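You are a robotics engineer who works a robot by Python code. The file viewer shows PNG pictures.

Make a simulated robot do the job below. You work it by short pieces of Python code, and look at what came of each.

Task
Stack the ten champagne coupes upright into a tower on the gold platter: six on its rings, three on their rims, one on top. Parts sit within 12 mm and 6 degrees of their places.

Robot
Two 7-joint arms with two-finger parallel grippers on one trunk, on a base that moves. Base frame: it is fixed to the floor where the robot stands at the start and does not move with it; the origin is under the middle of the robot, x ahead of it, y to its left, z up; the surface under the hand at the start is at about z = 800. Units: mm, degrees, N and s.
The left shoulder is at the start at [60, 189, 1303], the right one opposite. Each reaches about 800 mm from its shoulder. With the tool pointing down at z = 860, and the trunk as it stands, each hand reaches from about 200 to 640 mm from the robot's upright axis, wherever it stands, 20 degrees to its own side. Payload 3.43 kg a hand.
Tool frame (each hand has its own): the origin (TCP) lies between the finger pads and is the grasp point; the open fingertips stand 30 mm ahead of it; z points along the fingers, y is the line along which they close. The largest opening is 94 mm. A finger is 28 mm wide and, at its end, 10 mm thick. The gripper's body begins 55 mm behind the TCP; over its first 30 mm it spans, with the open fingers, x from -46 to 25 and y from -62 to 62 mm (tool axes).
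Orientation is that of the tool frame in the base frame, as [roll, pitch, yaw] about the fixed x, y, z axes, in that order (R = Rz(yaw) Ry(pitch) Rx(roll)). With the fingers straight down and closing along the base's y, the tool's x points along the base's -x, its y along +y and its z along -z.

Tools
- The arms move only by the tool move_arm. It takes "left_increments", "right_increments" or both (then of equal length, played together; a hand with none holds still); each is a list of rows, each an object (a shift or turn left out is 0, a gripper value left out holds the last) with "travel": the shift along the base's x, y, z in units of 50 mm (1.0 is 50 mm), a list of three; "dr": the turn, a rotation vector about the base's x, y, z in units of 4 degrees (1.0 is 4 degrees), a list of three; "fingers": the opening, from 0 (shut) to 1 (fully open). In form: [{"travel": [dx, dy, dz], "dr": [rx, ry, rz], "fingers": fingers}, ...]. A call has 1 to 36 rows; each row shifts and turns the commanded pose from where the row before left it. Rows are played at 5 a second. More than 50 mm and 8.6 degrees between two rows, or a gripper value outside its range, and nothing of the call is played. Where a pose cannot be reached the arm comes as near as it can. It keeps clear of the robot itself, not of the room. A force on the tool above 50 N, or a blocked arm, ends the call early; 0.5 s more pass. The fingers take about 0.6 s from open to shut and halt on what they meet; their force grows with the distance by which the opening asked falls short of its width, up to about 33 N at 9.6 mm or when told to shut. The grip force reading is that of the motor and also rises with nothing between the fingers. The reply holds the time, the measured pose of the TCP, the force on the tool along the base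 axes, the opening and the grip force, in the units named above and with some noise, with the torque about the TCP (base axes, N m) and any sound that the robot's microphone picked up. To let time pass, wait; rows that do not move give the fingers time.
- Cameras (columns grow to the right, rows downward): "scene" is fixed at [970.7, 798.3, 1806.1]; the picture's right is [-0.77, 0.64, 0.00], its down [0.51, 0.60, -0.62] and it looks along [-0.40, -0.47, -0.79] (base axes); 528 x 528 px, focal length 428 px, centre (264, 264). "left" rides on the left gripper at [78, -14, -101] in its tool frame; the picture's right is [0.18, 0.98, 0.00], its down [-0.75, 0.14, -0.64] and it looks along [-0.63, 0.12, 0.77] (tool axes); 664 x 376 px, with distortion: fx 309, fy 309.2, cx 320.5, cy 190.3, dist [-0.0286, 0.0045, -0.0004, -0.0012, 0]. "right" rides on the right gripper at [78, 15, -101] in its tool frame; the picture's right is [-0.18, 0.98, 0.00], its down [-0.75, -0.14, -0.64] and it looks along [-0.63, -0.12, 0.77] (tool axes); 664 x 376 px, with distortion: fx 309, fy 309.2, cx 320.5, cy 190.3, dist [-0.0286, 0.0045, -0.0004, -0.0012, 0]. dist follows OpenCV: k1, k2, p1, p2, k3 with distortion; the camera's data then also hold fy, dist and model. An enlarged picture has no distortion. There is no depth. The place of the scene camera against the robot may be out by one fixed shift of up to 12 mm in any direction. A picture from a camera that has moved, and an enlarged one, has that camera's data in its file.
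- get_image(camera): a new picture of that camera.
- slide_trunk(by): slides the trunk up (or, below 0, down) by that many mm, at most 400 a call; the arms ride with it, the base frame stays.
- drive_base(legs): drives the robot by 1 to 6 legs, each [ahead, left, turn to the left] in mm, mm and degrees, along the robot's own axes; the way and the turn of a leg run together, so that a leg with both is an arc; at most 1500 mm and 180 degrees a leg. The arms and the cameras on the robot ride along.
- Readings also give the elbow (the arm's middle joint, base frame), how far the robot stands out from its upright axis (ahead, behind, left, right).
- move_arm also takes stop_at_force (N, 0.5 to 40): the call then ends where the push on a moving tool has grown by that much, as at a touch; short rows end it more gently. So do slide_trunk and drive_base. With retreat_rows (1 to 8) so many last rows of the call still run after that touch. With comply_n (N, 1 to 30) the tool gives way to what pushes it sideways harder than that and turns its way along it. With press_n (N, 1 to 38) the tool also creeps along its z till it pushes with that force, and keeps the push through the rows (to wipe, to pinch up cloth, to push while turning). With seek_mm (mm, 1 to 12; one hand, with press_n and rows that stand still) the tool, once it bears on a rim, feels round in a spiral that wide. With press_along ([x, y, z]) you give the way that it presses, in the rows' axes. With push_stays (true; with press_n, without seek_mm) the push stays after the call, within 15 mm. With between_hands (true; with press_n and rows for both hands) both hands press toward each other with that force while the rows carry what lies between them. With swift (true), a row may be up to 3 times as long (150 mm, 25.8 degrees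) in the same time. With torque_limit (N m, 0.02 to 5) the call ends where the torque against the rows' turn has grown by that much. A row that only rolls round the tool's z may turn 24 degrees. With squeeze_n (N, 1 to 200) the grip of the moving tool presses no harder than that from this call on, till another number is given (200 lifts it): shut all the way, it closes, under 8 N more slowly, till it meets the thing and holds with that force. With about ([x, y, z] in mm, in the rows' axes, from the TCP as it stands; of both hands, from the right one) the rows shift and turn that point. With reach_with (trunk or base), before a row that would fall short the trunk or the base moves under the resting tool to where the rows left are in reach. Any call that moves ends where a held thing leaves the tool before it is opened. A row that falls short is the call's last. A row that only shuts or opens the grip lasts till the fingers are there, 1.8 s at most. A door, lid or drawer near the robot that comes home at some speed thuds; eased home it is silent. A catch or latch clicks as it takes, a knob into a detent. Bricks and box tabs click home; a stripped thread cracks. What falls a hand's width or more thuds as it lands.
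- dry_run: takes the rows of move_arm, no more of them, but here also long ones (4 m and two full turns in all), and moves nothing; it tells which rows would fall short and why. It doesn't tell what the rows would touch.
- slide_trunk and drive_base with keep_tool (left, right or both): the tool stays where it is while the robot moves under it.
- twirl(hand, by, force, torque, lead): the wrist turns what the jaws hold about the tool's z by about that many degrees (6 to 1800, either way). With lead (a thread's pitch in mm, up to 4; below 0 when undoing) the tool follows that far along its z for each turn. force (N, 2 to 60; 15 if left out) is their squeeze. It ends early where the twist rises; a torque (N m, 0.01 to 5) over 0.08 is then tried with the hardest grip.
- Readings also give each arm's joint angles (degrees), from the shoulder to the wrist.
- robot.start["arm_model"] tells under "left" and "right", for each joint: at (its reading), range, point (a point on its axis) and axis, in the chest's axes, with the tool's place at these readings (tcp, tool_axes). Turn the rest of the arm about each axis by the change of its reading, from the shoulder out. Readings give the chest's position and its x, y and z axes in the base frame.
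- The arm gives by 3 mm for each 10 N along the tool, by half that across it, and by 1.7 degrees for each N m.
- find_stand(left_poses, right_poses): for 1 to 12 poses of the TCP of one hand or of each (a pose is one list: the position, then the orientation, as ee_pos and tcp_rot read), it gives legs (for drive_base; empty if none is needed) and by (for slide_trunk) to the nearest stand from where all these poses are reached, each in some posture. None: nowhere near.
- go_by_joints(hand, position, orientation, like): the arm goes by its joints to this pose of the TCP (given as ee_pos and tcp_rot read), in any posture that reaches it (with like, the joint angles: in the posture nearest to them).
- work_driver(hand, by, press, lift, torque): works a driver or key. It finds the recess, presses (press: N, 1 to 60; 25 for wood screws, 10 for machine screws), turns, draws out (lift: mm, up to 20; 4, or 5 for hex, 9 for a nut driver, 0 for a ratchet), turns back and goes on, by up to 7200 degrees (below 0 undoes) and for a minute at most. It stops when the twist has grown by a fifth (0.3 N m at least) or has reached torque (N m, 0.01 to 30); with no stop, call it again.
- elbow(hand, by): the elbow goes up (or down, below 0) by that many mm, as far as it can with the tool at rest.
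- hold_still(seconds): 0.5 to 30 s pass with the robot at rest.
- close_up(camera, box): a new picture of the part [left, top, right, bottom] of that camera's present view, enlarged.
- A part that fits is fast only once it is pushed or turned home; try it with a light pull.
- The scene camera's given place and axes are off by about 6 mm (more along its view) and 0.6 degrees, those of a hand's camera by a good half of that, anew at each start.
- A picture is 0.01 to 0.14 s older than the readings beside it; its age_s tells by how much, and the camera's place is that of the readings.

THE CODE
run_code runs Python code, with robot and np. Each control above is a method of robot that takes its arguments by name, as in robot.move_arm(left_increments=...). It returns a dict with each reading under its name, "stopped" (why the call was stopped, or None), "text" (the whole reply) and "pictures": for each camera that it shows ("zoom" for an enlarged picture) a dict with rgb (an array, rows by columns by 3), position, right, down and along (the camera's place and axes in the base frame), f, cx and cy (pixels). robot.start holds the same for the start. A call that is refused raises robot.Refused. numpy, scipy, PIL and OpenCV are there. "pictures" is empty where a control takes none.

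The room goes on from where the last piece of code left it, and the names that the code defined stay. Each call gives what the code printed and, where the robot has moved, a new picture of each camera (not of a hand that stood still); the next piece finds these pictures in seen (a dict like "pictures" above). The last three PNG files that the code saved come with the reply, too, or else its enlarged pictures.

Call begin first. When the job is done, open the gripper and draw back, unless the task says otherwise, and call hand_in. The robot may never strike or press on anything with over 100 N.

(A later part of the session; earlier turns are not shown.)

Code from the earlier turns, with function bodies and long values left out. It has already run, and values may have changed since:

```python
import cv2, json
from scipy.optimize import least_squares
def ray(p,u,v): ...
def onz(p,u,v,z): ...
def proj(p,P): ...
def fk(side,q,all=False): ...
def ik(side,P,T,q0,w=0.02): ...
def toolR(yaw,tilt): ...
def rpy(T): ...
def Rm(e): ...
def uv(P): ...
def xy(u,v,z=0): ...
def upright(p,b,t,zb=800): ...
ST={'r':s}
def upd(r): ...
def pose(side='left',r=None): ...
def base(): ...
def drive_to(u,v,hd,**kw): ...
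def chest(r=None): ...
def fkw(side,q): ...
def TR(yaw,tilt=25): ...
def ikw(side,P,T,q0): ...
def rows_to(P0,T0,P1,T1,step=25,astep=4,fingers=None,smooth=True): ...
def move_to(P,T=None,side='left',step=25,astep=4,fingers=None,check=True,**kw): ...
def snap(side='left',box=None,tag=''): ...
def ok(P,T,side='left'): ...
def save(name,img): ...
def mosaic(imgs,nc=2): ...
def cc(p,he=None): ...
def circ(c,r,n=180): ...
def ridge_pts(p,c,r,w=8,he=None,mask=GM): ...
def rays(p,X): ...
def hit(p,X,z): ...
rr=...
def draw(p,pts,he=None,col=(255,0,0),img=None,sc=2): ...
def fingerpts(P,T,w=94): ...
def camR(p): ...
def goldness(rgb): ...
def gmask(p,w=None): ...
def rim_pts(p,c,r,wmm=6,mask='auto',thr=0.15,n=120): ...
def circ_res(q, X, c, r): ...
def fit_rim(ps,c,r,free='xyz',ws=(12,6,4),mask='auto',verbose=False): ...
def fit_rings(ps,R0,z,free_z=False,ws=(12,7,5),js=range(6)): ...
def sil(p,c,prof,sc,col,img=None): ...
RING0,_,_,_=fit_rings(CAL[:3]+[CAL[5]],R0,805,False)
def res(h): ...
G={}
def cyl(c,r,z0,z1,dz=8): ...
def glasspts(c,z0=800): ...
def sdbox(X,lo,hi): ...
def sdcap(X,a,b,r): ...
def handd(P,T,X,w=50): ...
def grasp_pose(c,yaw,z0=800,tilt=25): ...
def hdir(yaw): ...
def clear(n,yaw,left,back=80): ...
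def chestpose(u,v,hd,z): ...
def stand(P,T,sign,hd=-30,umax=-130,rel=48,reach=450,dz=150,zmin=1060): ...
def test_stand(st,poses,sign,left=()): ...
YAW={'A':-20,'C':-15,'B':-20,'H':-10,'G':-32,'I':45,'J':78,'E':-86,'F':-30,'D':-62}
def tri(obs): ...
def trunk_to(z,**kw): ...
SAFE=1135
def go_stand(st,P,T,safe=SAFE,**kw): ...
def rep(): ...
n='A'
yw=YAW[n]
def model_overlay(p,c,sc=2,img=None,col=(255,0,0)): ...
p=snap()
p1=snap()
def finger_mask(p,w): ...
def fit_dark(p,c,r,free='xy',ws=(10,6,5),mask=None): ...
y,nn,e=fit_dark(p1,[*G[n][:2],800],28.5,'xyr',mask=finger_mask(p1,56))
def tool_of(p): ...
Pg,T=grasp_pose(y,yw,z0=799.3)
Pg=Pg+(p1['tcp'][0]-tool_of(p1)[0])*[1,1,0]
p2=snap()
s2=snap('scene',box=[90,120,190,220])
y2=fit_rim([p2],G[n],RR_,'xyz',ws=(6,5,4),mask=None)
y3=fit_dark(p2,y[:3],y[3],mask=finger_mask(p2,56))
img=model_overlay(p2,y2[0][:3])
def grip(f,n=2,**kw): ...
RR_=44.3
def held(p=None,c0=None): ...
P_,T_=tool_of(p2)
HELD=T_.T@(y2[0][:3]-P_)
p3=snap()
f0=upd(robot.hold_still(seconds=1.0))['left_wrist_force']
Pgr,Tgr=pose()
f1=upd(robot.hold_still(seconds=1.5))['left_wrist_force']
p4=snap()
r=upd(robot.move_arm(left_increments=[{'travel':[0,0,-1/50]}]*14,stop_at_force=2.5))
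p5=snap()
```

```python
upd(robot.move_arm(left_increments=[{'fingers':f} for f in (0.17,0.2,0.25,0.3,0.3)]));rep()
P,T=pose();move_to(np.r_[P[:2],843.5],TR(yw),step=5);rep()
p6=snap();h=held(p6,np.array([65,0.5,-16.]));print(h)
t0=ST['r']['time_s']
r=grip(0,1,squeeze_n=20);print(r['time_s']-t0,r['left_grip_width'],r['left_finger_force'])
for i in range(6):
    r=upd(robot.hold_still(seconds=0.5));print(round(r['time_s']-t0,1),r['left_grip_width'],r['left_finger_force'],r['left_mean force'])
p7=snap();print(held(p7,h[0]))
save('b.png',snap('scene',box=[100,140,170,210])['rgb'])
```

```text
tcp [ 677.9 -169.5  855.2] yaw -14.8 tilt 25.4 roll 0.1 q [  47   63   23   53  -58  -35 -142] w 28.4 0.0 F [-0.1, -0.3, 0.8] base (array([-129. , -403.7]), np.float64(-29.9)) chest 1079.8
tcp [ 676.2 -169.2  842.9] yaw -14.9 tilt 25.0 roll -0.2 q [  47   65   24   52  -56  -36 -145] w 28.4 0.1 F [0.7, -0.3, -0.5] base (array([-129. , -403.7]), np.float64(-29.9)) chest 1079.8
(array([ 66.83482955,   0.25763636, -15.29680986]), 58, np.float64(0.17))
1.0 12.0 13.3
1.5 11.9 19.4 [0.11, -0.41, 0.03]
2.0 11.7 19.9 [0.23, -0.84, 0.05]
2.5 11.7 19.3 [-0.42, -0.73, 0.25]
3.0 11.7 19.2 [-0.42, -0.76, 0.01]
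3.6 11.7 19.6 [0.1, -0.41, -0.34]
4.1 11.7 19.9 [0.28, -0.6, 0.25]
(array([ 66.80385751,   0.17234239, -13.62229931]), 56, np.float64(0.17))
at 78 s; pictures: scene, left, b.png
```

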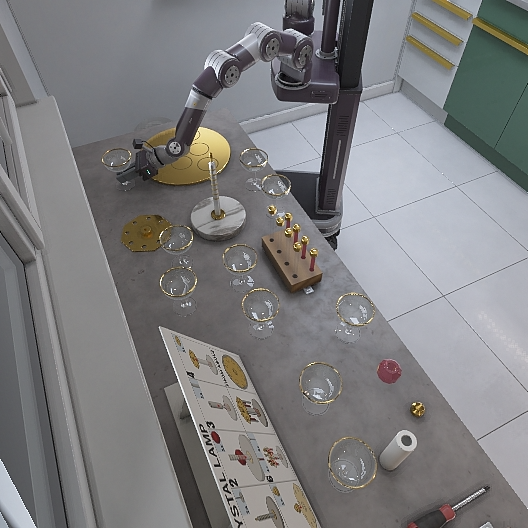

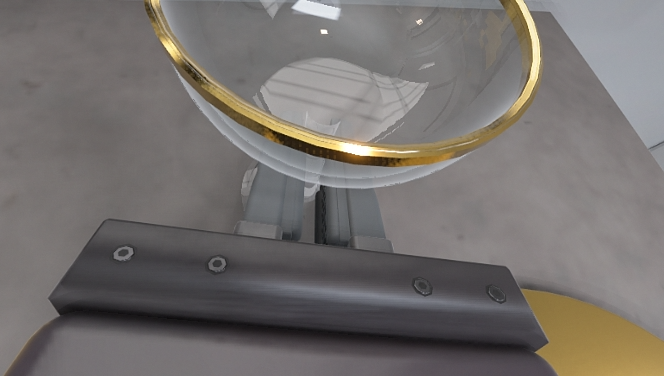

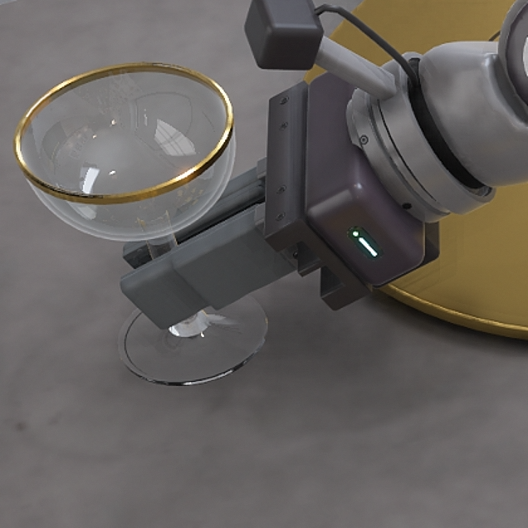

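```python
h7=held(p7,h[0])[0]
P,T=pose();move_to(P+[0,0,20],step=5);rep()
p8=snap();print(held(p8,h7))
r=upd(robot.hold_still(seconds=3));print(r['left_mean force'],r['left_grip_width']);print(held(None,h7))
save('b.png',snap('scene',box=[100,140,170,210])['rgb'])
```

```text
tcp [ 676.3 -168.   861.9] yaw -15.0 tilt 25.1 roll -0.1 q [  47   62   24   54  -57  -35 -143] w 11.7 19.1 F [0.0, 0.3, -1.4] base (array([-129. , -403.7]), np.float64(-29.9)) chest 1079.8
(array([ 66.87283183,   0.1651383 , -13.41156646]), 56, np.float64(0.15))
[0.03, -0.12, -1.34] 11.7
(array([ 66.89351806,   0.16108345, -13.41547105]), 56, np.float64(0.14))
at 83 s; pictures: scene, left, b.png
```

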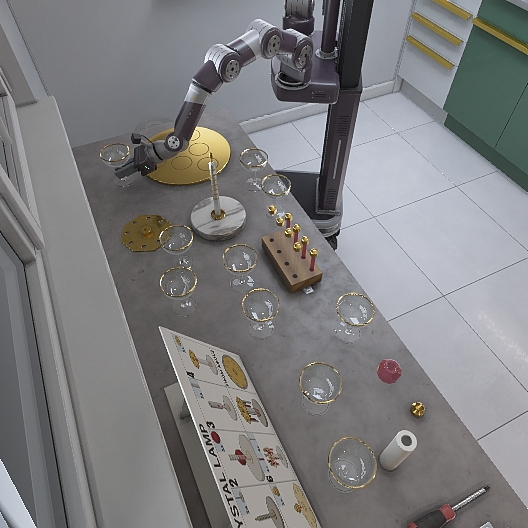

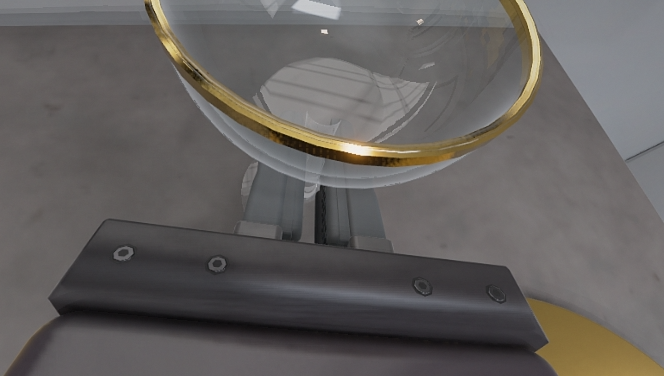

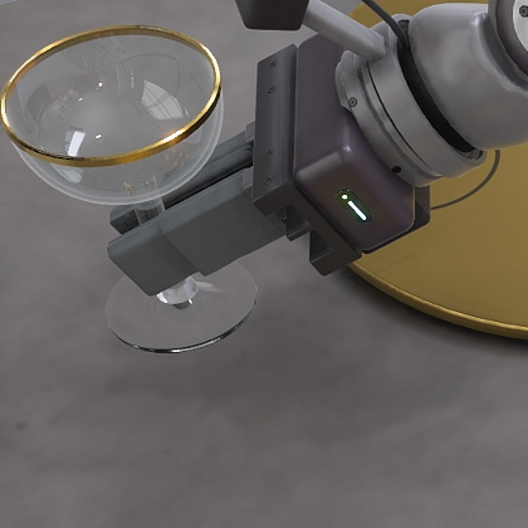

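```python
HELD=held(None,h7)[0]
RIMH=109.5 # rim band centre above the foot's underside
def place_pose(c,yaw,z0):
    T=TR(yaw); return np.array([c[0],c[1],z0+RIMH])-T@HELD,T
yw=-12
Pp,T=place_pose(RING0[0],yw,805);st=stand(Pp,T,-1);print(uv(Pp),st)
upd(robot.slide_trunk(by=90));rep()
move_to(np.r_[(Pp-30*hdir(yw))[:2],pose()[0][2]],TR(-22),step=15);rep()
drive_to(*st[:3]);rep();print(held())
Q=Pp-70*hdir(yw)+[0,0,105];assert ok(Q,T);move_to(Q,T,step=15);rep()
trunk_to(1090);rep()
Q=Pp-70*hdir(yw)+[0,0,45];move_to(Q,T,step=15);rep()
p=snap();print(held(p))
img=None
for j in range(6): img=draw(p,circ(RING0[j],rr,60),img=img)
save('a.png',img)
```

```text
[ 553.4 -233.3  848.2] (np.float64(-137.2567366456397), np.float64(-592.9759465998144), -30, np.float64(1084.8436647450562))
tcp [ 676.8 -169.2  951.6] yaw -14.9 tilt 25.1 roll -0.2 q [  47   61   24   54  -57  -35 -143] w 11.7 18.9 F [-0.6, 0.7, -1.4] base (array([-129. , -403.7]), np.float64(-29.9)) chest 1168.8
  off by 3.5 0.4
tcp [ 523.7 -225.8  954.9] yaw -22.3 tilt 24.8 roll -0.0 q [  48   32   49   83  -47  -54 -168] w 11.7 19.6 F [-0.3, 0.4, -0.6] base (array([-129. , -403.7]), np.float64(-29.9)) chest 1168.2
tcp [ 515.3 -420.9  953.7] yaw -22.3 tilt 24.8 roll -0.1 q [  48   32   49   83  -47  -54 -168] w 11.7 18.9 F [0.8, -0.8, -0.9] base (array([-135.8, -595.5]), np.float64(-30.0)) chest 1167.7
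(array([ 67.04069582,   0.17419426, -13.70791668]), 56, np.float64(0.15))
tcp [ 484.8 -218.8  953.7] yaw -12.3 tilt 25.0 roll 0.3 q [  74   41   41   74  -68  -54 -155] w 11.7 19.6 F [0.6, 0.2, -0.9] base (array([-135.7, -595.3]), np.float64(-30.0)) chest 1168.2
tcp [ 484.8 -217.7  876.5] yaw -12.4 tilt 25.0 roll 0.3 q [  74   42   40   74  -68  -54 -155] w 11.7 19.2 F [0.1, 0.3, -1.0] base (array([-135.7, -595.4]), np.float64(-30.0)) chest 1092.1
tcp [ 485.1 -219.7  891.6] yaw -11.4 tilt 24.9 roll -0.2 q [  73   39   40   76  -68  -53 -155] w 11.7 19.3 F [0.3, -0.6, -0.9] base (array([-135.7, -595.4]), np.float64(-30.0)) chest 1092.1
(array([ 66.87002581,   0.5597974 , -13.6538337 ]), 56, np.float64(0.34))
at 97 s; pictures: scene, right, left, a.png
```

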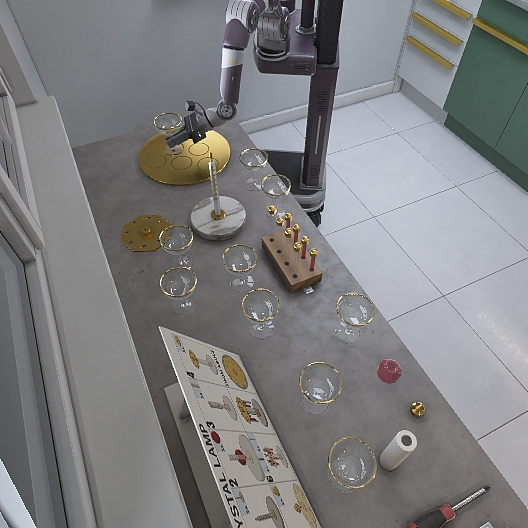

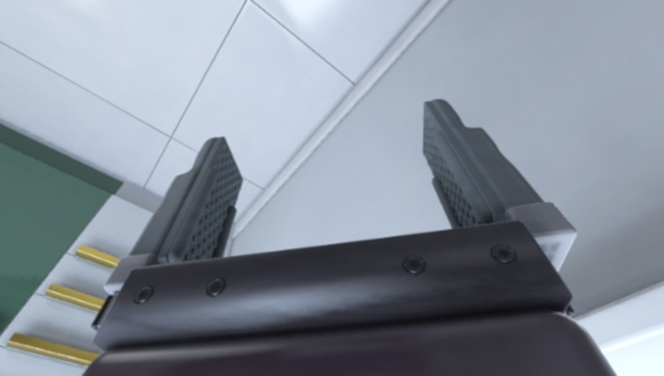

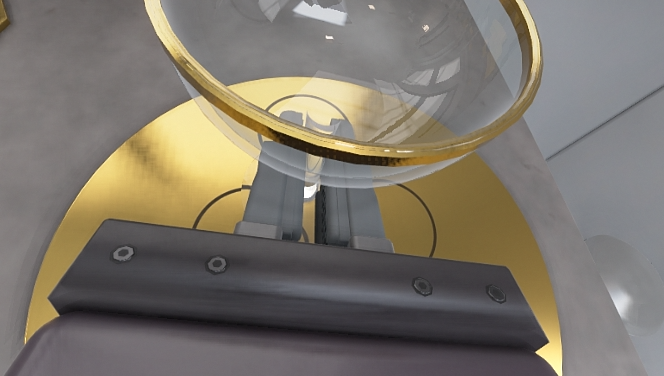

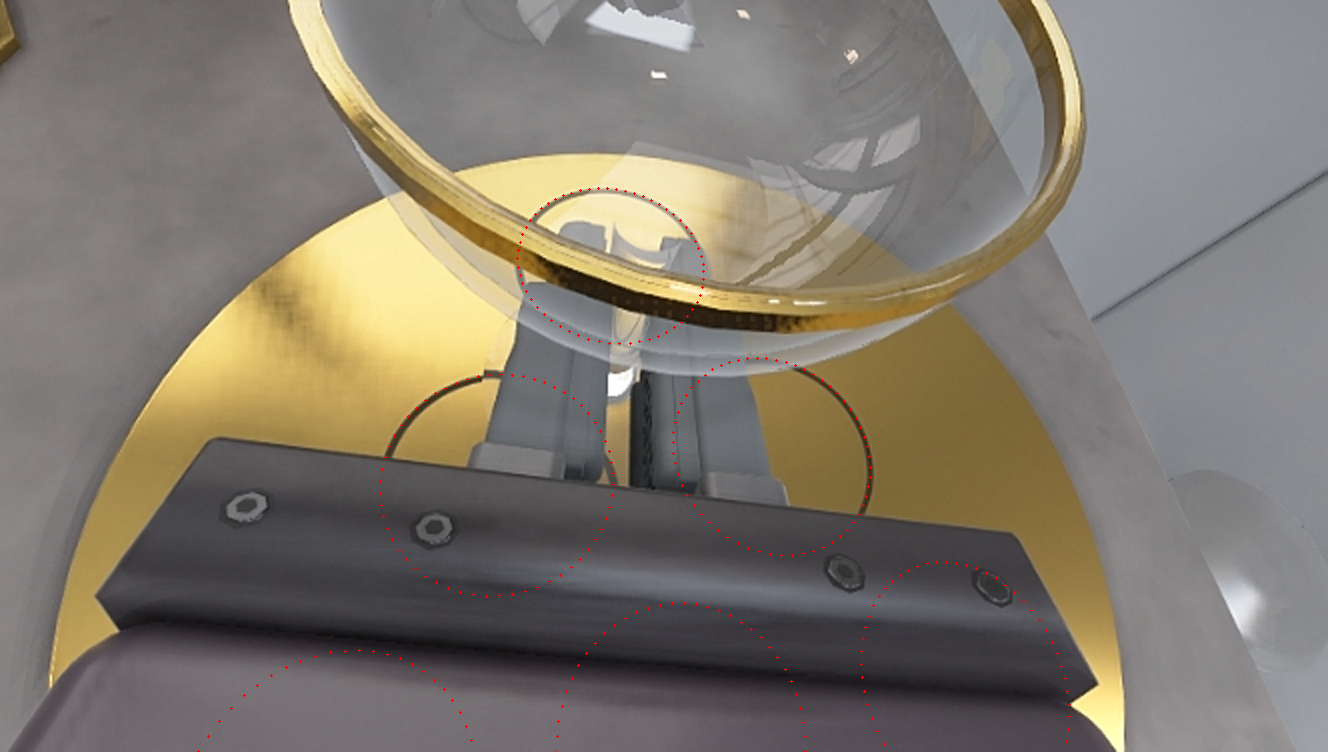

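```python
def finger_mask(p,w,rim=None):
    q=cc(p);P,T=tool_of(p);H,W=p['rgb'].shape[:2];m=np.zeros((H,W),np.uint8)
    def box(lo,hi):
        pts=np.array([[a,b,c] for a in(lo[0],hi[0]) for b in(lo[1],hi[1]) for c in(lo[2],hi[2])],float)
        X=proj(q,P+pts@T.T);cv2.fillConvexPoly(m,cv2.convexHull(X.round().astype(np.int32)),1)
    for sg in(1,-1):
        box([-14,sg*(w/2-1),5],[14,sg*(w/2+10),30]);box([-14,sg*(w/2-2),-55],[15,sg*(w/2+15),10])
    yy,xx=np.mgrid[:H,:W]
    if p.get('dist') is None: X=(xx-p['cx'])/p['f']*309+320.5;Y=(yy-p['cy'])/p['f']*309+190.3
    else: X,Y=xx,yy
    m[(Y>218+(X-105)*0.117-2)&(Y>218-(X-100)*1.42-4)&(Y>265+(X-512)*2.1-6)]=1
    m[Y>315]=1
    if rim is not None:
        c=P+T@rim
        for dz in(-2.5,0,2):
            for dr in (-1.5,0,1.5):
                Xr=proj(q,circ(c+[0,0,dz],RR_+dr,120));cv2.polylines(m,[Xr.round().astype(np.int32)],True,1,int(7*p['f']/309))
    return m
def fit_rings2(p,R0,mask,ws=(8,6,5),js=range(6)):
    x=np.zeros(2);q=cc(p)
    for w in ws:
        O=[(j,ridge_pts(p,R0[j]+[*x,0],rr,w=w,mask=mask)) for j in js];O=[o for o in O if len(o[1])>1]
        if not O: return np.zeros(3),0,0,None
        HH=[(j,hit(q,X,R0[j,2])[0]) for j,X in O]
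        def res(y): return np.concatenate([np.linalg.norm(Pp[:,:2]-R0[j,:2]-y,axis=1)-rr for j,Pp in HH]+[y*0.05])
        f=least_squares(res,x,loss='cauchy',f_scale=.4);x=f.x
    return np.r_[x,0],[(j,len(X)) for j,X in O],round(np.median(np.abs(f.fun)),2),np.sqrt(np.diag(np.linalg.inv(f.jac.T@f.jac))).round(2)
d,*info=fit_rings2(p,RING0,finger_mask(p,12,HELD));print(uv(d),info)
CEN=RING0.mean(0);TGT=CEN+1.02*(RING0-CEN)
Pp,T=place_pose(TGT[0]+d,yw,805)
off=p['tcp'][0]-tool_of(p)[0];print(off)
move_to(Pp+[0,0,7],T,step=12);rep()
p=snap();d2,*info=fit_rings2(p,RING0,finger_mask(p,12,HELD));print(uv(d2),info)
P_,T_=tool_of(p);print('glass at',uv(P_+T_@HELD),'target',uv(TGT[0]+d2),uv(TGT[0]+d))
img=None
for j in range(6): img=draw(p,circ(RING0[j]+d2,rr,60),img=img)
save('a.png',img);save('b.png',snap('scene',box=[120,110,200,190])['rgb'])
```

```text
[-1.2  0.2  0. ] [[(0, 27), (1, 29), (2, 16)], np.float64(0.11), array([0.21, 0.22])]
[ 1.54092798 -1.09595569  0.62386963]
tcp [ 554.3 -233.3  856. ] yaw -12.4 tilt 25.1 roll 0.2 q [  66   53   34   63  -66  -48 -150] w 11.7 19.7 F [-0.1, 0.7, -1.8] base (array([-135.7, -595.4]), np.float64(-30.0)) chest 1092.1
[-1.3  0.5  0. ] [[(0, 10)], np.float64(0.07), array([1.52, 0.99])]
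glass at [ 568.8 -235.7  921.6] target [ 570.  -236.3  805. ] [ 570.1 -236.6  805. ]
at 99 s; pictures: scene, left, a.png, b.png
```

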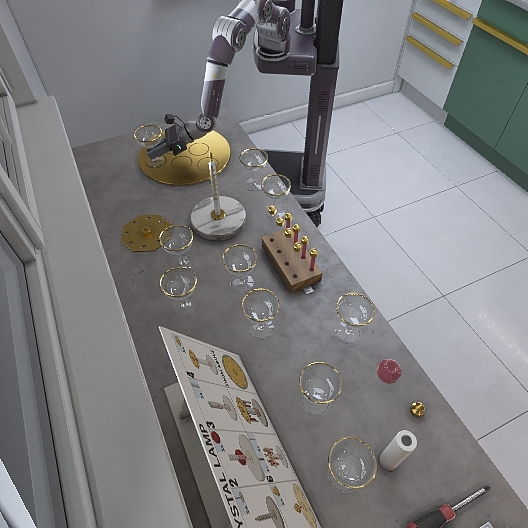

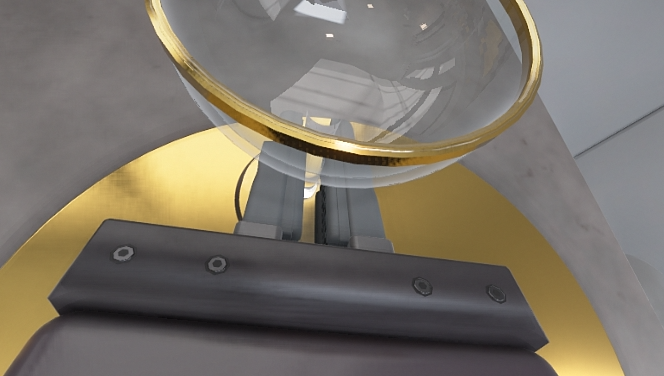

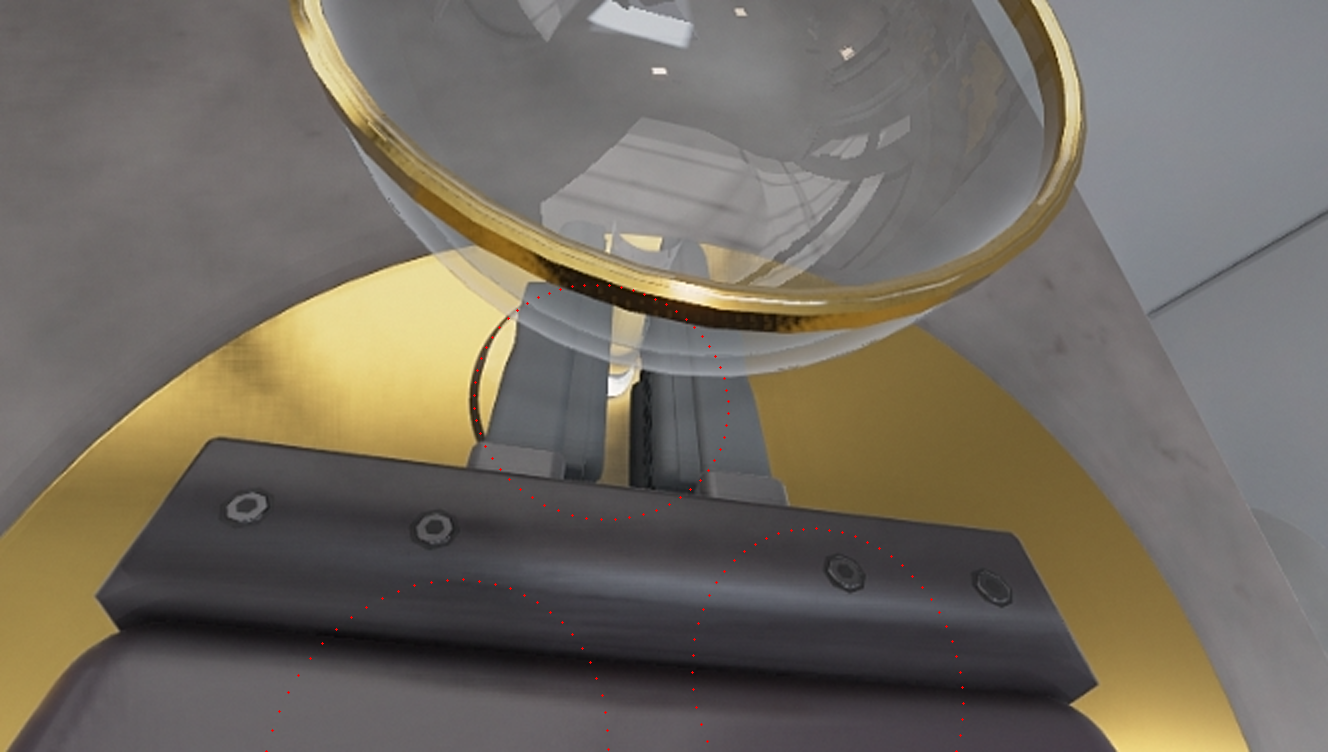

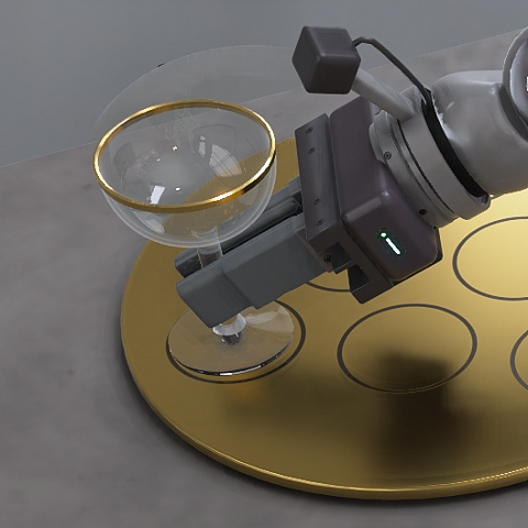

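```python
def touch_down(maxd=14,shift=np.zeros(3),F=2.5):
    rows=[]
    if np.linalg.norm(shift)>0.2: rows=[{'travel':(shift/50).tolist()},{'travel':[0,0,0]}]
    rows+=[{'travel':[0,0,-0.8/50]}]*int(maxd/0.8)
    r=robot.move_arm(left_increments=rows,stop_at_force=F);ST['r']=r
    print('touch:',r['stopped'] and r['stopped'][:60],'z',r['left_ee_pos'][2],'F',r['left_wrist_force'])
    return bool(r['stopped'])
def release(f=0.45):
    upd(robot.move_arm(left_increments=[{'fingers':x} for x in (0.16,0.19,0.23,0.3,f,f)]))
def retreat(yaw,d=85,up=0):
    P,T=pose();move_to(P-d*hdir(yaw)+[0,0,up],T,step=10)
tgt=TGT[0]+d
touch_down(shift=(tgt-(P_+T_@HELD))*[1,1,0])
r=upd(robot.hold_still(seconds=0.6));print(r['left_mean force']);rep()
p=snap();P_,T_=tool_of(p);print('glass at',uv(P_+T_@HELD),held(p))
release();p=snap();print(held(p));rep()
P,T=pose();assert ok(P-70*hdir(yw),T);retreat(yw,70);rep()
def check_base(j):
    p=snap();m=finger_mask(p,ST['r']['left_grip_width'])
    d,*info=fit_rings2(p,RING0,m)
    y=fit_dark(p,TGT[j]+d+[0,0,0.5],29.0,mask=m,ws=(5,4))
    print('rings off',uv(d),info[:2]); print('foot - ring',uv(y[0][:3]-RING0[j]-d),'foot - target',uv(y[0][:3]-TGT[j]-d),y[1:])
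    img=draw(p,circ(y[0][:3],29,60),col=(0,255,0))
    for k in range(6): img=draw(p,circ(RING0[k]+d,rr,60),img=img)
    save('a.png',img)
check_base(0)
```

```text
touch: stopped in row 10 (left hand): the force on the tool changed z 853.4 F [0.2, 0.4, -0.4]
[0.25, 0.35, 0.11]
tcp [ 555.7 -234.3  853.4] yaw -12.4 tilt 25.0 roll 0.1 q [  66   54   34   62  -66  -48 -150] w 11.7 19.1 F [-0.9, 0.0, -0.2] base (array([-135.7, -595.3]), np.float64(-30.0)) chest 1092.1
glass at [ 570.9 -236.8  918.5] (array([ 67.22117697,   0.26585773, -13.6763405 ]), 56, np.float64(0.3))
(array([ 66.77091744,   0.66719003, -14.23881091]), 58, np.float64(0.36))
tcp [ 556.9 -233.3  854.2] yaw -12.5 tilt 25.2 roll 0.2 q [  66   54   34   62  -66  -48 -149] w 42.3 0.1 F [-0.9, 0.2, 0.6] base (array([-135.7, -595.4]), np.float64(-30.0)) chest 1092.1
  off by 3.6 0.1
tcp [ 485.5 -220.4  853.2] yaw -12.4 tilt 25.1 roll 0.2 q [  73   45   42   71  -68  -54 -157] w 42.3 0.2 F [0.9, 0.2, -0.9] base (array([-135.7, -595.4]), np.float64(-30.0)) chest 1092.1
rings off [-1.7  1.5  0. ] [[(0, 72), (1, 32), (2, 22), (3, 14)], np.float64(0.29)]
foot - ring [ 3.  -0.3  0.5] foot - target [ 0.8 -0.4  0.5] (39, np.float64(0.10577186512742642))
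at 106 s; pictures: scene, left, a.png
```

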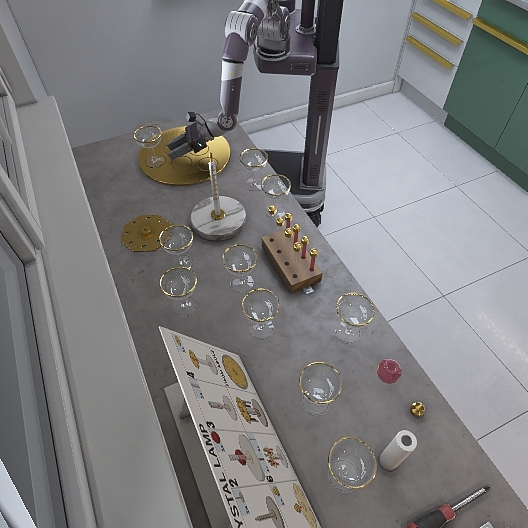

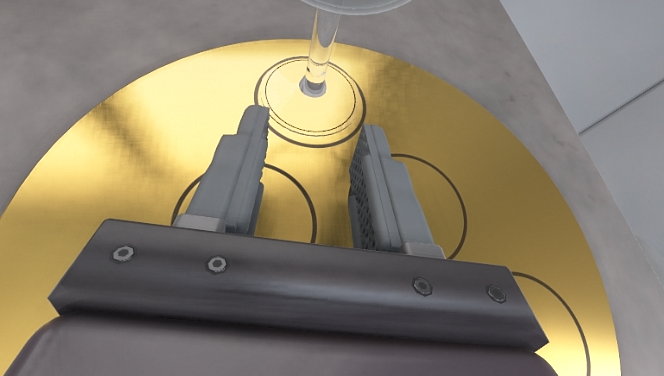

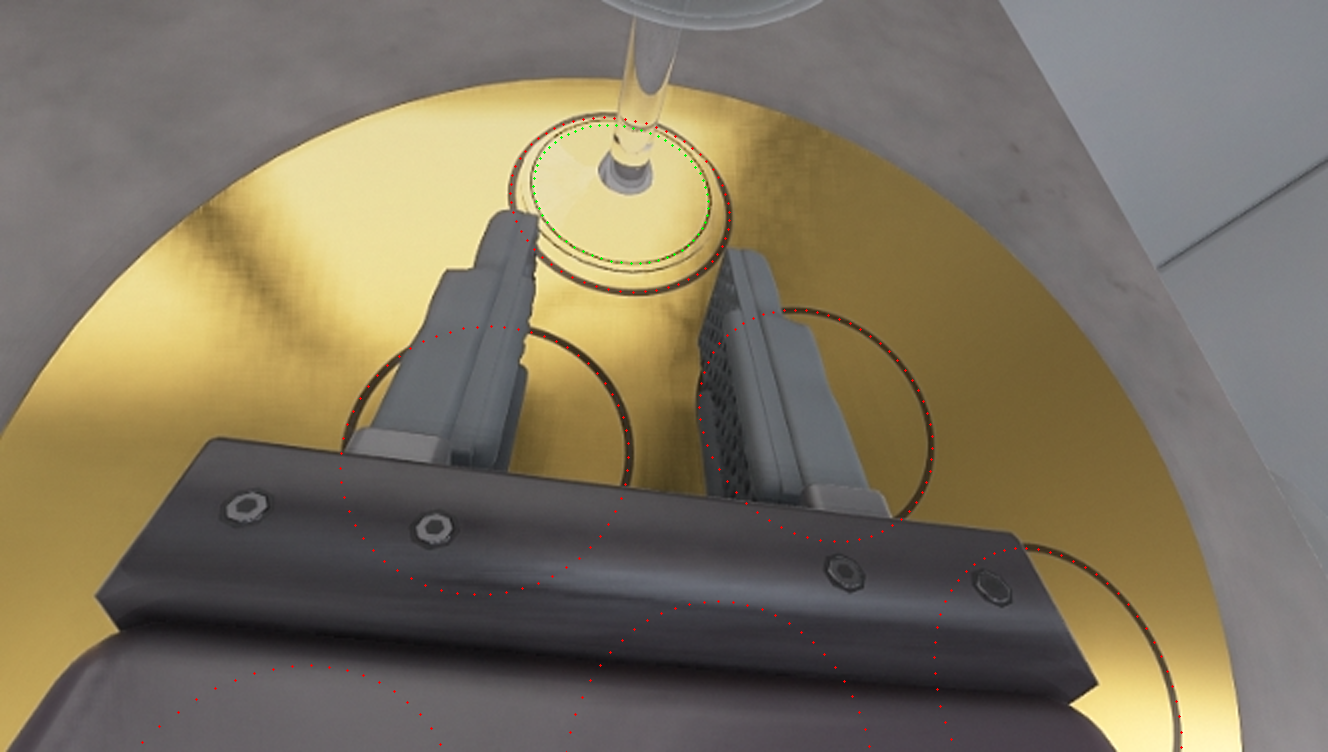

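```python
def fit_rings3(p,R0,mask,ws=(8,6,5),js=range(6)):
    x=np.zeros(3);q=cc(p)
    for w in ws:
        O=[(j,ridge_pts(p,R0[j]+x,rr,w=w,mask=mask)) for j in js];O=[o for o in O if len(o[1])>1]
        def res(y): return np.concatenate([np.linalg.norm(hit(q,X,R0[j,2]+y[2])[0][:,:2]-R0[j,:2]-y[:2],axis=1)-rr for j,X in O])
        f=least_squares(res,x,loss='cauchy',f_scale=.4);x=f.x
    return x,len(f.fun),round(np.median(np.abs(f.fun)),2)
p=snap();x,*i=fit_rings3(p,RING0,finger_mask(p,42));print(uv(x),i,p['position'][2])
P,T=pose();move_to(P-12*hdir(yw),T,step=8,fingers=1.0)
for dz in (70,70,70,70):
    upd(robot.slide_trunk(by=dz));p=snap();m=finger_mask(p,94);x,*i=fit_rings3(p,RING0,m)
    y=fit_rim([p],np.r_[TGT[0][:2],917],RR_,'xyz',ws=(6,4,4),mask=m)
    print(round(p['position'][2]),uv(x),i, y and (uv(y[0][:3]),y[1],round(y[2],2)))
rep()
```

```text
[-1.1  1.2 -0.9] [139, np.float64(0.11)] 965.3
1034 [-0.9  0.3 -1. ] [165, np.float64(0.18)] (array([ 570.9, -236.7,  918.1]), 74, np.float64(0.25))
1105 [-0.  -1.1 -0.7] [146, np.float64(0.1)] (array([ 570.9, -237.5,  919.8]), 115, np.float64(0.21))
1174 [ 0.8 -0.9 -2.6] [107, np.float64(0.08)] (array([ 572. , -237.2,  918.6]), 87, np.float64(0.13))
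1246 [ 1.9  0.4 -2.1] [56, np.float64(0.09)] (array([ 572.9, -235.9,  920.5]), 75, np.float64(0.04))
tcp [ 474.9 -215.9 1132.5] yaw -12.5 tilt 25.1 roll 0.3 q [  75   45   42   72  -68  -55 -158] w 94.0 0.0 F [-0.3, -0.1, 1.0] base (array([-135.7, -595.3]), np.float64(-30.0)) chest 1371.0
at 113 s; pictures: scene, right, left
```

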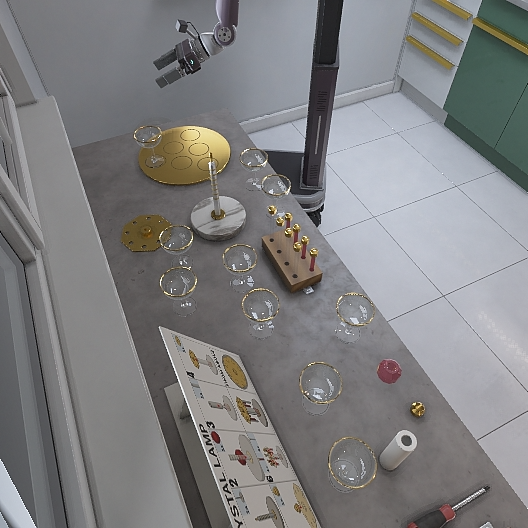

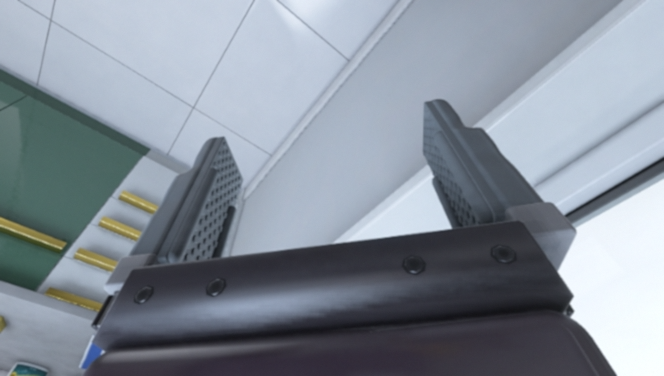

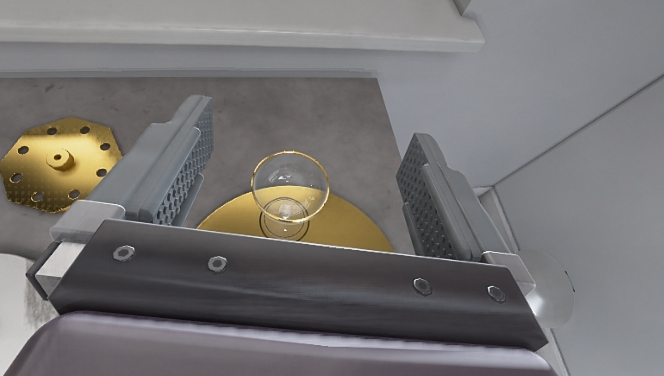

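```python
RIMH=114.0;ZP=804.3;ZT=795.5;RING0[:,2]=ZP;TGT[:,2]=ZP
HELD0=np.array([64.4,0.2,-15.7])
def Tfix(X): return toolR(np.degrees(np.arctan2(X[1,2],X[0,2])),25)
def go_stand(st,P,T,safe=SAFE,**kw):
    assert pose()[0][2]>safe-12
    c1,A1=chestpose(*st); up=safe-P[2]
    pr=A1.T@(P-c1);Tr=A1.T@T
    trunk_to(min(1410,max(st[3]+up,chest()[0][2])))
    c0,A0=chest(); Pa=c0+A0@pr; Ta=A0@Tr; zc=max(safe,Pa[2]); Pa[2]=zc
    p0,T0=pose(); Pb=c1+A1@(A0.T@(p0-c0))
    if uv(Pa)[0]<uv(Pb)[0]+40 and uv(Pa)[0]<680:
        assert ok(Pa,Tfix(Ta)); move_to(Pa,Tfix(Ta),check=False,**kw)
    else: assert uv(Pb)[0]<690
    r=drive_to(*st[:3]); 
    if r['stopped']: raise Exception('drive stopped')
    b,h=base()
    if np.linalg.norm(b-st[:2])>25: drive_to(*st[:3])
    Pc=np.r_[P[:2],zc]; assert ok(Pc,T); move_to(Pc,T,check=False,**kw)
def gpose(c,yaw):
    T=TR(yaw);return np.array([c[0],c[1],ZT+RIMH])-T@HELD0,T
def pick_look(n,back=80,**skw):
    yw=YAW[n];sg=1 if yw>20 else -1
    Pg,T=gpose(G[n],yw);st=stand(Pg,T,sg,**skw);print('stand',np.round(st))
    Pl=Pg-back*hdir(yw)+[0,0,150]
    go_stand(st,Pl,T)
    upd(robot.slide_trunk(by=float(Pl[2]-pose()[0][2])));rep()
    p=snap();y,nn,e=fit_rim([p],G[n],RR_,'xyz',ws=(14,8,5,4));print(n,'rim',uv(y[:3]),nn,round(e,2),'was',uv(G[n]))
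    assert nn>80 and e<0.5 and abs(y[2]-ZT-RIMH)<6
    y,nn,e=fit_rim([p],np.r_[y[:2],ZT+RIMH+1],RR_,'xy',ws=(5,4))
    G[n]=y[:3];save('a.png',model_overlay(p,G[n],sc=1))
    return st
def pick_grasp(n,back=80,op=0.55):
    global HELD
    yw=YAW[n];Pg,T=gpose(G[n],yw)
    Pp=Pg-back*hdir(yw);assert ok(Pp,T);r=move_to(Pp,T,step=15,fingers=op,check=False);assert not r['stopped']
    p0=snap()
    r=move_to(Pg-30*hdir(yw),T,step=10,check=False);assert not r['stopped']
    p1=snap();y=fit_dark(p1,[*G[n][:2],ZT+1],29.8,'xy',mask=finger_mask(p1,op*94))
    print('foot-rim',uv(y[0][:3]-G[n])[:2],y[1],round(y[2],2))
    c=G[n]
    if y[1]>30 and y[2]<0.4 and np.linalg.norm((y[0][:3]-G[n])[:2])<6: c=y[0][:3]
    Pg,T=gpose(c,yw);r=move_to(Pg,T,step=8,check=False);assert not r['stopped']
    for k in range(3):
        p2=snap();h,nn,e=held(p2,HELD0);dw=tool_of(p2)[1]@(h-HELD0);print('rim in tool',h.round(1),nn,e,'dz',dw[2].round(1))
        assert nn>40 and e<0.6 and np.linalg.norm(dw)<7
        if abs(h[1]-HELD0[1])<0.7 and abs(dw[2])<1.5 and np.linalg.norm(dw)<3: break
        upd(robot.move_arm(left_increments=[{'travel':(dw/100).tolist()}]*2))
    grip(0.28,2)
    h0=held(None,h)[0]
    grip(0,1,squeeze_n=20);r=upd(robot.hold_still(seconds=1.2));h1=held(None,h)[0]
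    print('shut',r['left_grip_width'],r['left_finger_force'],h0.round(1),h1.round(1),r['left_mean force'])
    save('a.png',mosaic([p0['rgb'],p1['rgb']]))
    assert 10.5<r['left_grip_width']<12.6 and r['left_finger_force']>17
    upd(robot.move_arm(left_increments=[{'travel':[0,0,z_/50]} for z_ in (2,4,6,6,2)]))
    r=upd(robot.hold_still(seconds=0.8));h2,nn,e=held(None,h1);print('lifted',h2.round(1),nn,e,r['left_grip_width'],r['left_mean force'])
    assert np.linalg.norm(h2-h1)<1.5
    HELD=h2;ST['tiltfix']=h2-h0;rep()
st=pick_look('C')
```

```text
stand [-434. -176.  -30. 1081.]
tcp [189.5 176.2 996. ] yaw -15.0 tilt 24.9 roll 0.2 q [  72   23   36   86  -78  -51 -142] w 94.0 0.0 F [0.0, 0.3, 0.2] base (array([-433.7, -176.9]), np.float64(-29.8)) chest 1083.8
C rim [284.1 151.9 909.7] 120 0.21 was [279.9 150.8 913. ]
at 124 s; pictures: scene, right, left, a.png
```

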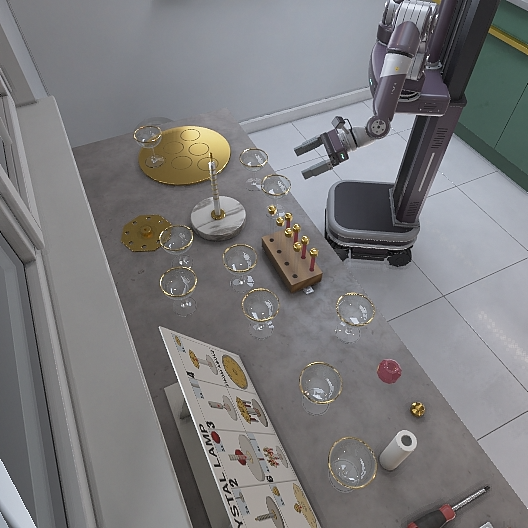

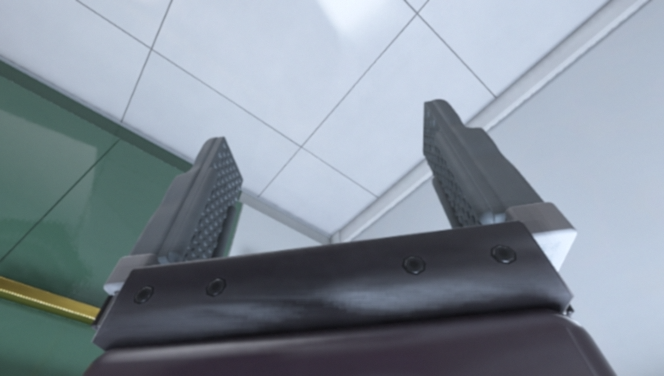

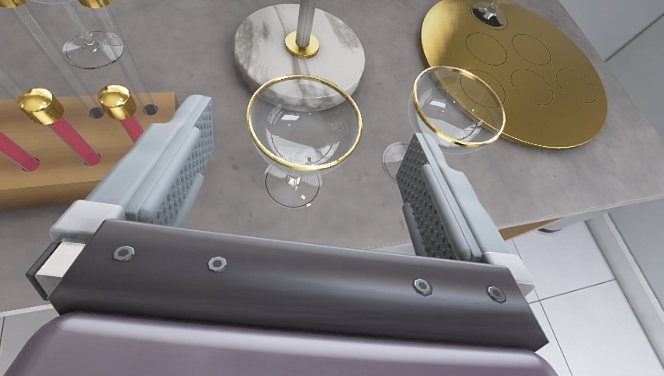

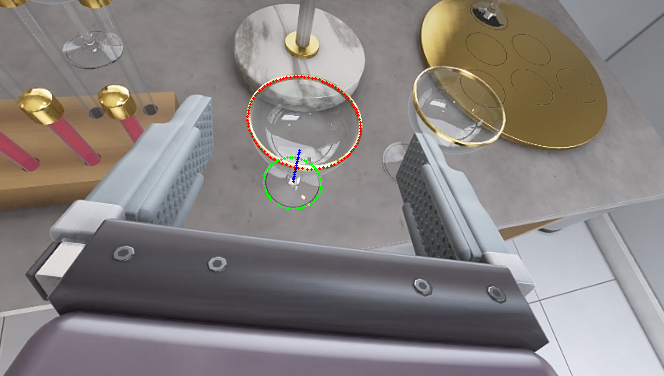

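```python
pick_grasp('C')
```

```text
foot-rim [0.1 1.8] 56 0.1
rim in tool [ 64.7   2.4 -17.7] 54 0.31 dz 1.1
rim in tool [ 63.8   0.6 -15.5] 53 0.35 dz -0.6
shut 11.8 20.3 [ 64.5   1.1 -15.3] [ 65.1  -0.  -13.6] [-0.27, 0.47, -0.14]
lifted [ 65.3   0.2 -13.9] 56 0.26 11.8 [0.16, 0.26, -1.11]
tcp [270.1 158.  864.9] yaw -15.1 tilt 25.5 roll 0.0 q [  63   49   36   64  -67  -47 -148] w 11.8 19.7 F [-0.1, 0.0, -1.4] base (array([-433.7, -176.9]), np.float64(-29.8)) chest 1083.5
at 137 s; pictures: scene, left, a.png
```

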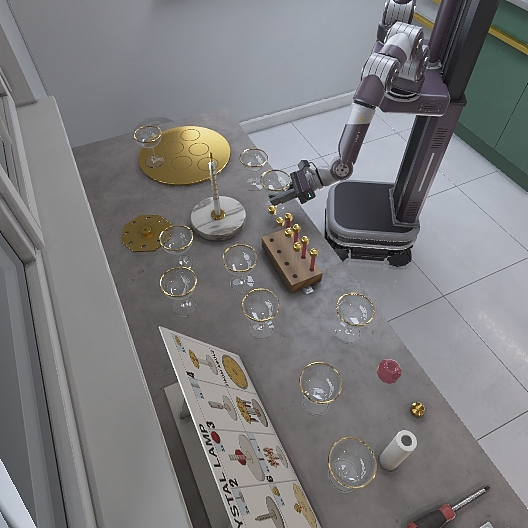

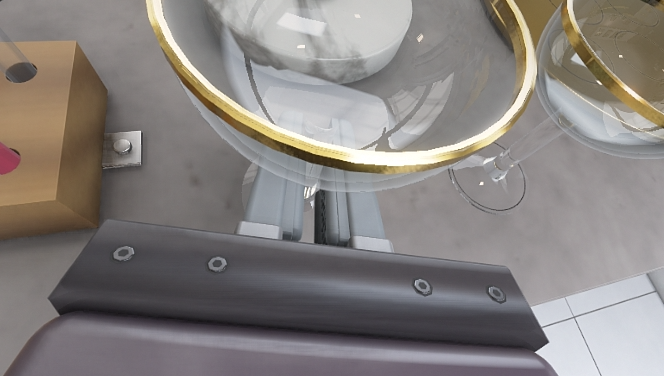

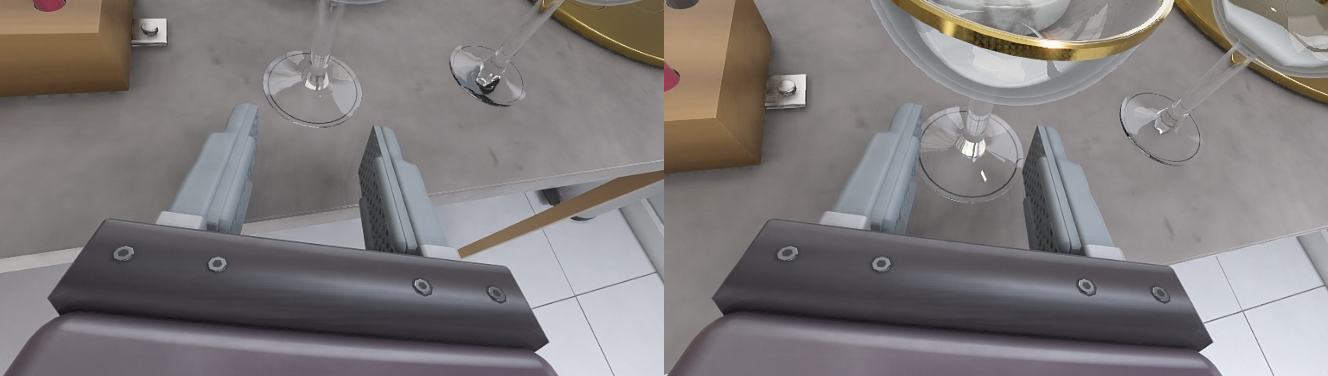

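```python
def lift_safe(safe=SAFE):
    d=safe-pose()[0][2]; room=1412-chest()[0][2]
    if d>3: upd(robot.slide_trunk(by=float(min(d,room))))
    if safe-pose()[0][2]>8:
        P,T=pose();P[2]=safe;assert ok(P,T);move_to(P,T,step=15,check=False)
def check_held(tol=2.0):
    h,nn,e=held();w=ST['r']['left_grip_width'];print('held',h.round(1),nn,e,w)
    assert np.linalg.norm(h-HELD)<tol and 10.5<w<12.7
    return h
def place_look(j,yw,**skw):
    global DOFF
    lift_safe();check_held()
    sg=1 if ST['r']['left_joint angles'][6]>0 else -1
    Pp,T=place_pose(TGT[j],yw,ZP);st=stand(Pp,T,sg,**skw);print('stand',np.round(st))
    Q=Pp-75*hdir(yw)+[0,0,140]
    go_stand(st,Q,T,step=18);check_held()
    upd(robot.slide_trunk(by=float(Q[2]-pose()[0][2])))
    p=snap();d,*info=fit_rings2(p,RING0,finger_mask(p,12,HELD),ws=(12,8,5));print('high',uv(d),info)
    assert np.linalg.norm(d)<10
    Q=Pp+d-75*hdir(yw)+[0,0,25];assert ok(Q,T);r=move_to(Q,T,step=14,check=False);assert not r['stopped'];rep()
    p=snap();d,*info=fit_rings2(p,RING0+d,finger_mask(p,12,HELD));d=d+(Q-Pp+75*hdir(yw))*[1,1,0];print('low',uv(d),info)
    DOFF=d;img=None
    for k in range(6): img=draw(p,circ(RING0[k]+d,rr,60),img=img)
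    save('a.png',img)
place_look(1,-20)
```

```text
held [ 65.9   0.2 -14.6] 44 0.18 11.8
stand [-241. -563.  -30. 1090.]
held [ 65.8   0.1 -14.1] 59 0.16 11.8
high [ 1.4 -1.1  0. ] [[(0, 34), (2, 49)], np.float64(0.13), array([0.2 , 0.18])]
tcp [ 406.3 -256.8  878.2] yaw -19.8 tilt 25.1 roll 0.1 q [  66   40   42   74  -68  -54 -156] w 11.7 20.5 F [0.1, 0.5, -0.9] base (array([-245.4, -563.1]), np.float64(-30.3)) chest 1092.3
low [0.7 1.4 0. ] [[(0, 49), (1, 42), (2, 68), (3, 23), (4, 13), (5, 26)], np.float64(0.1), array([0.11, 0.13])]
at 153 s; pictures: scene, right, left, a.png
```

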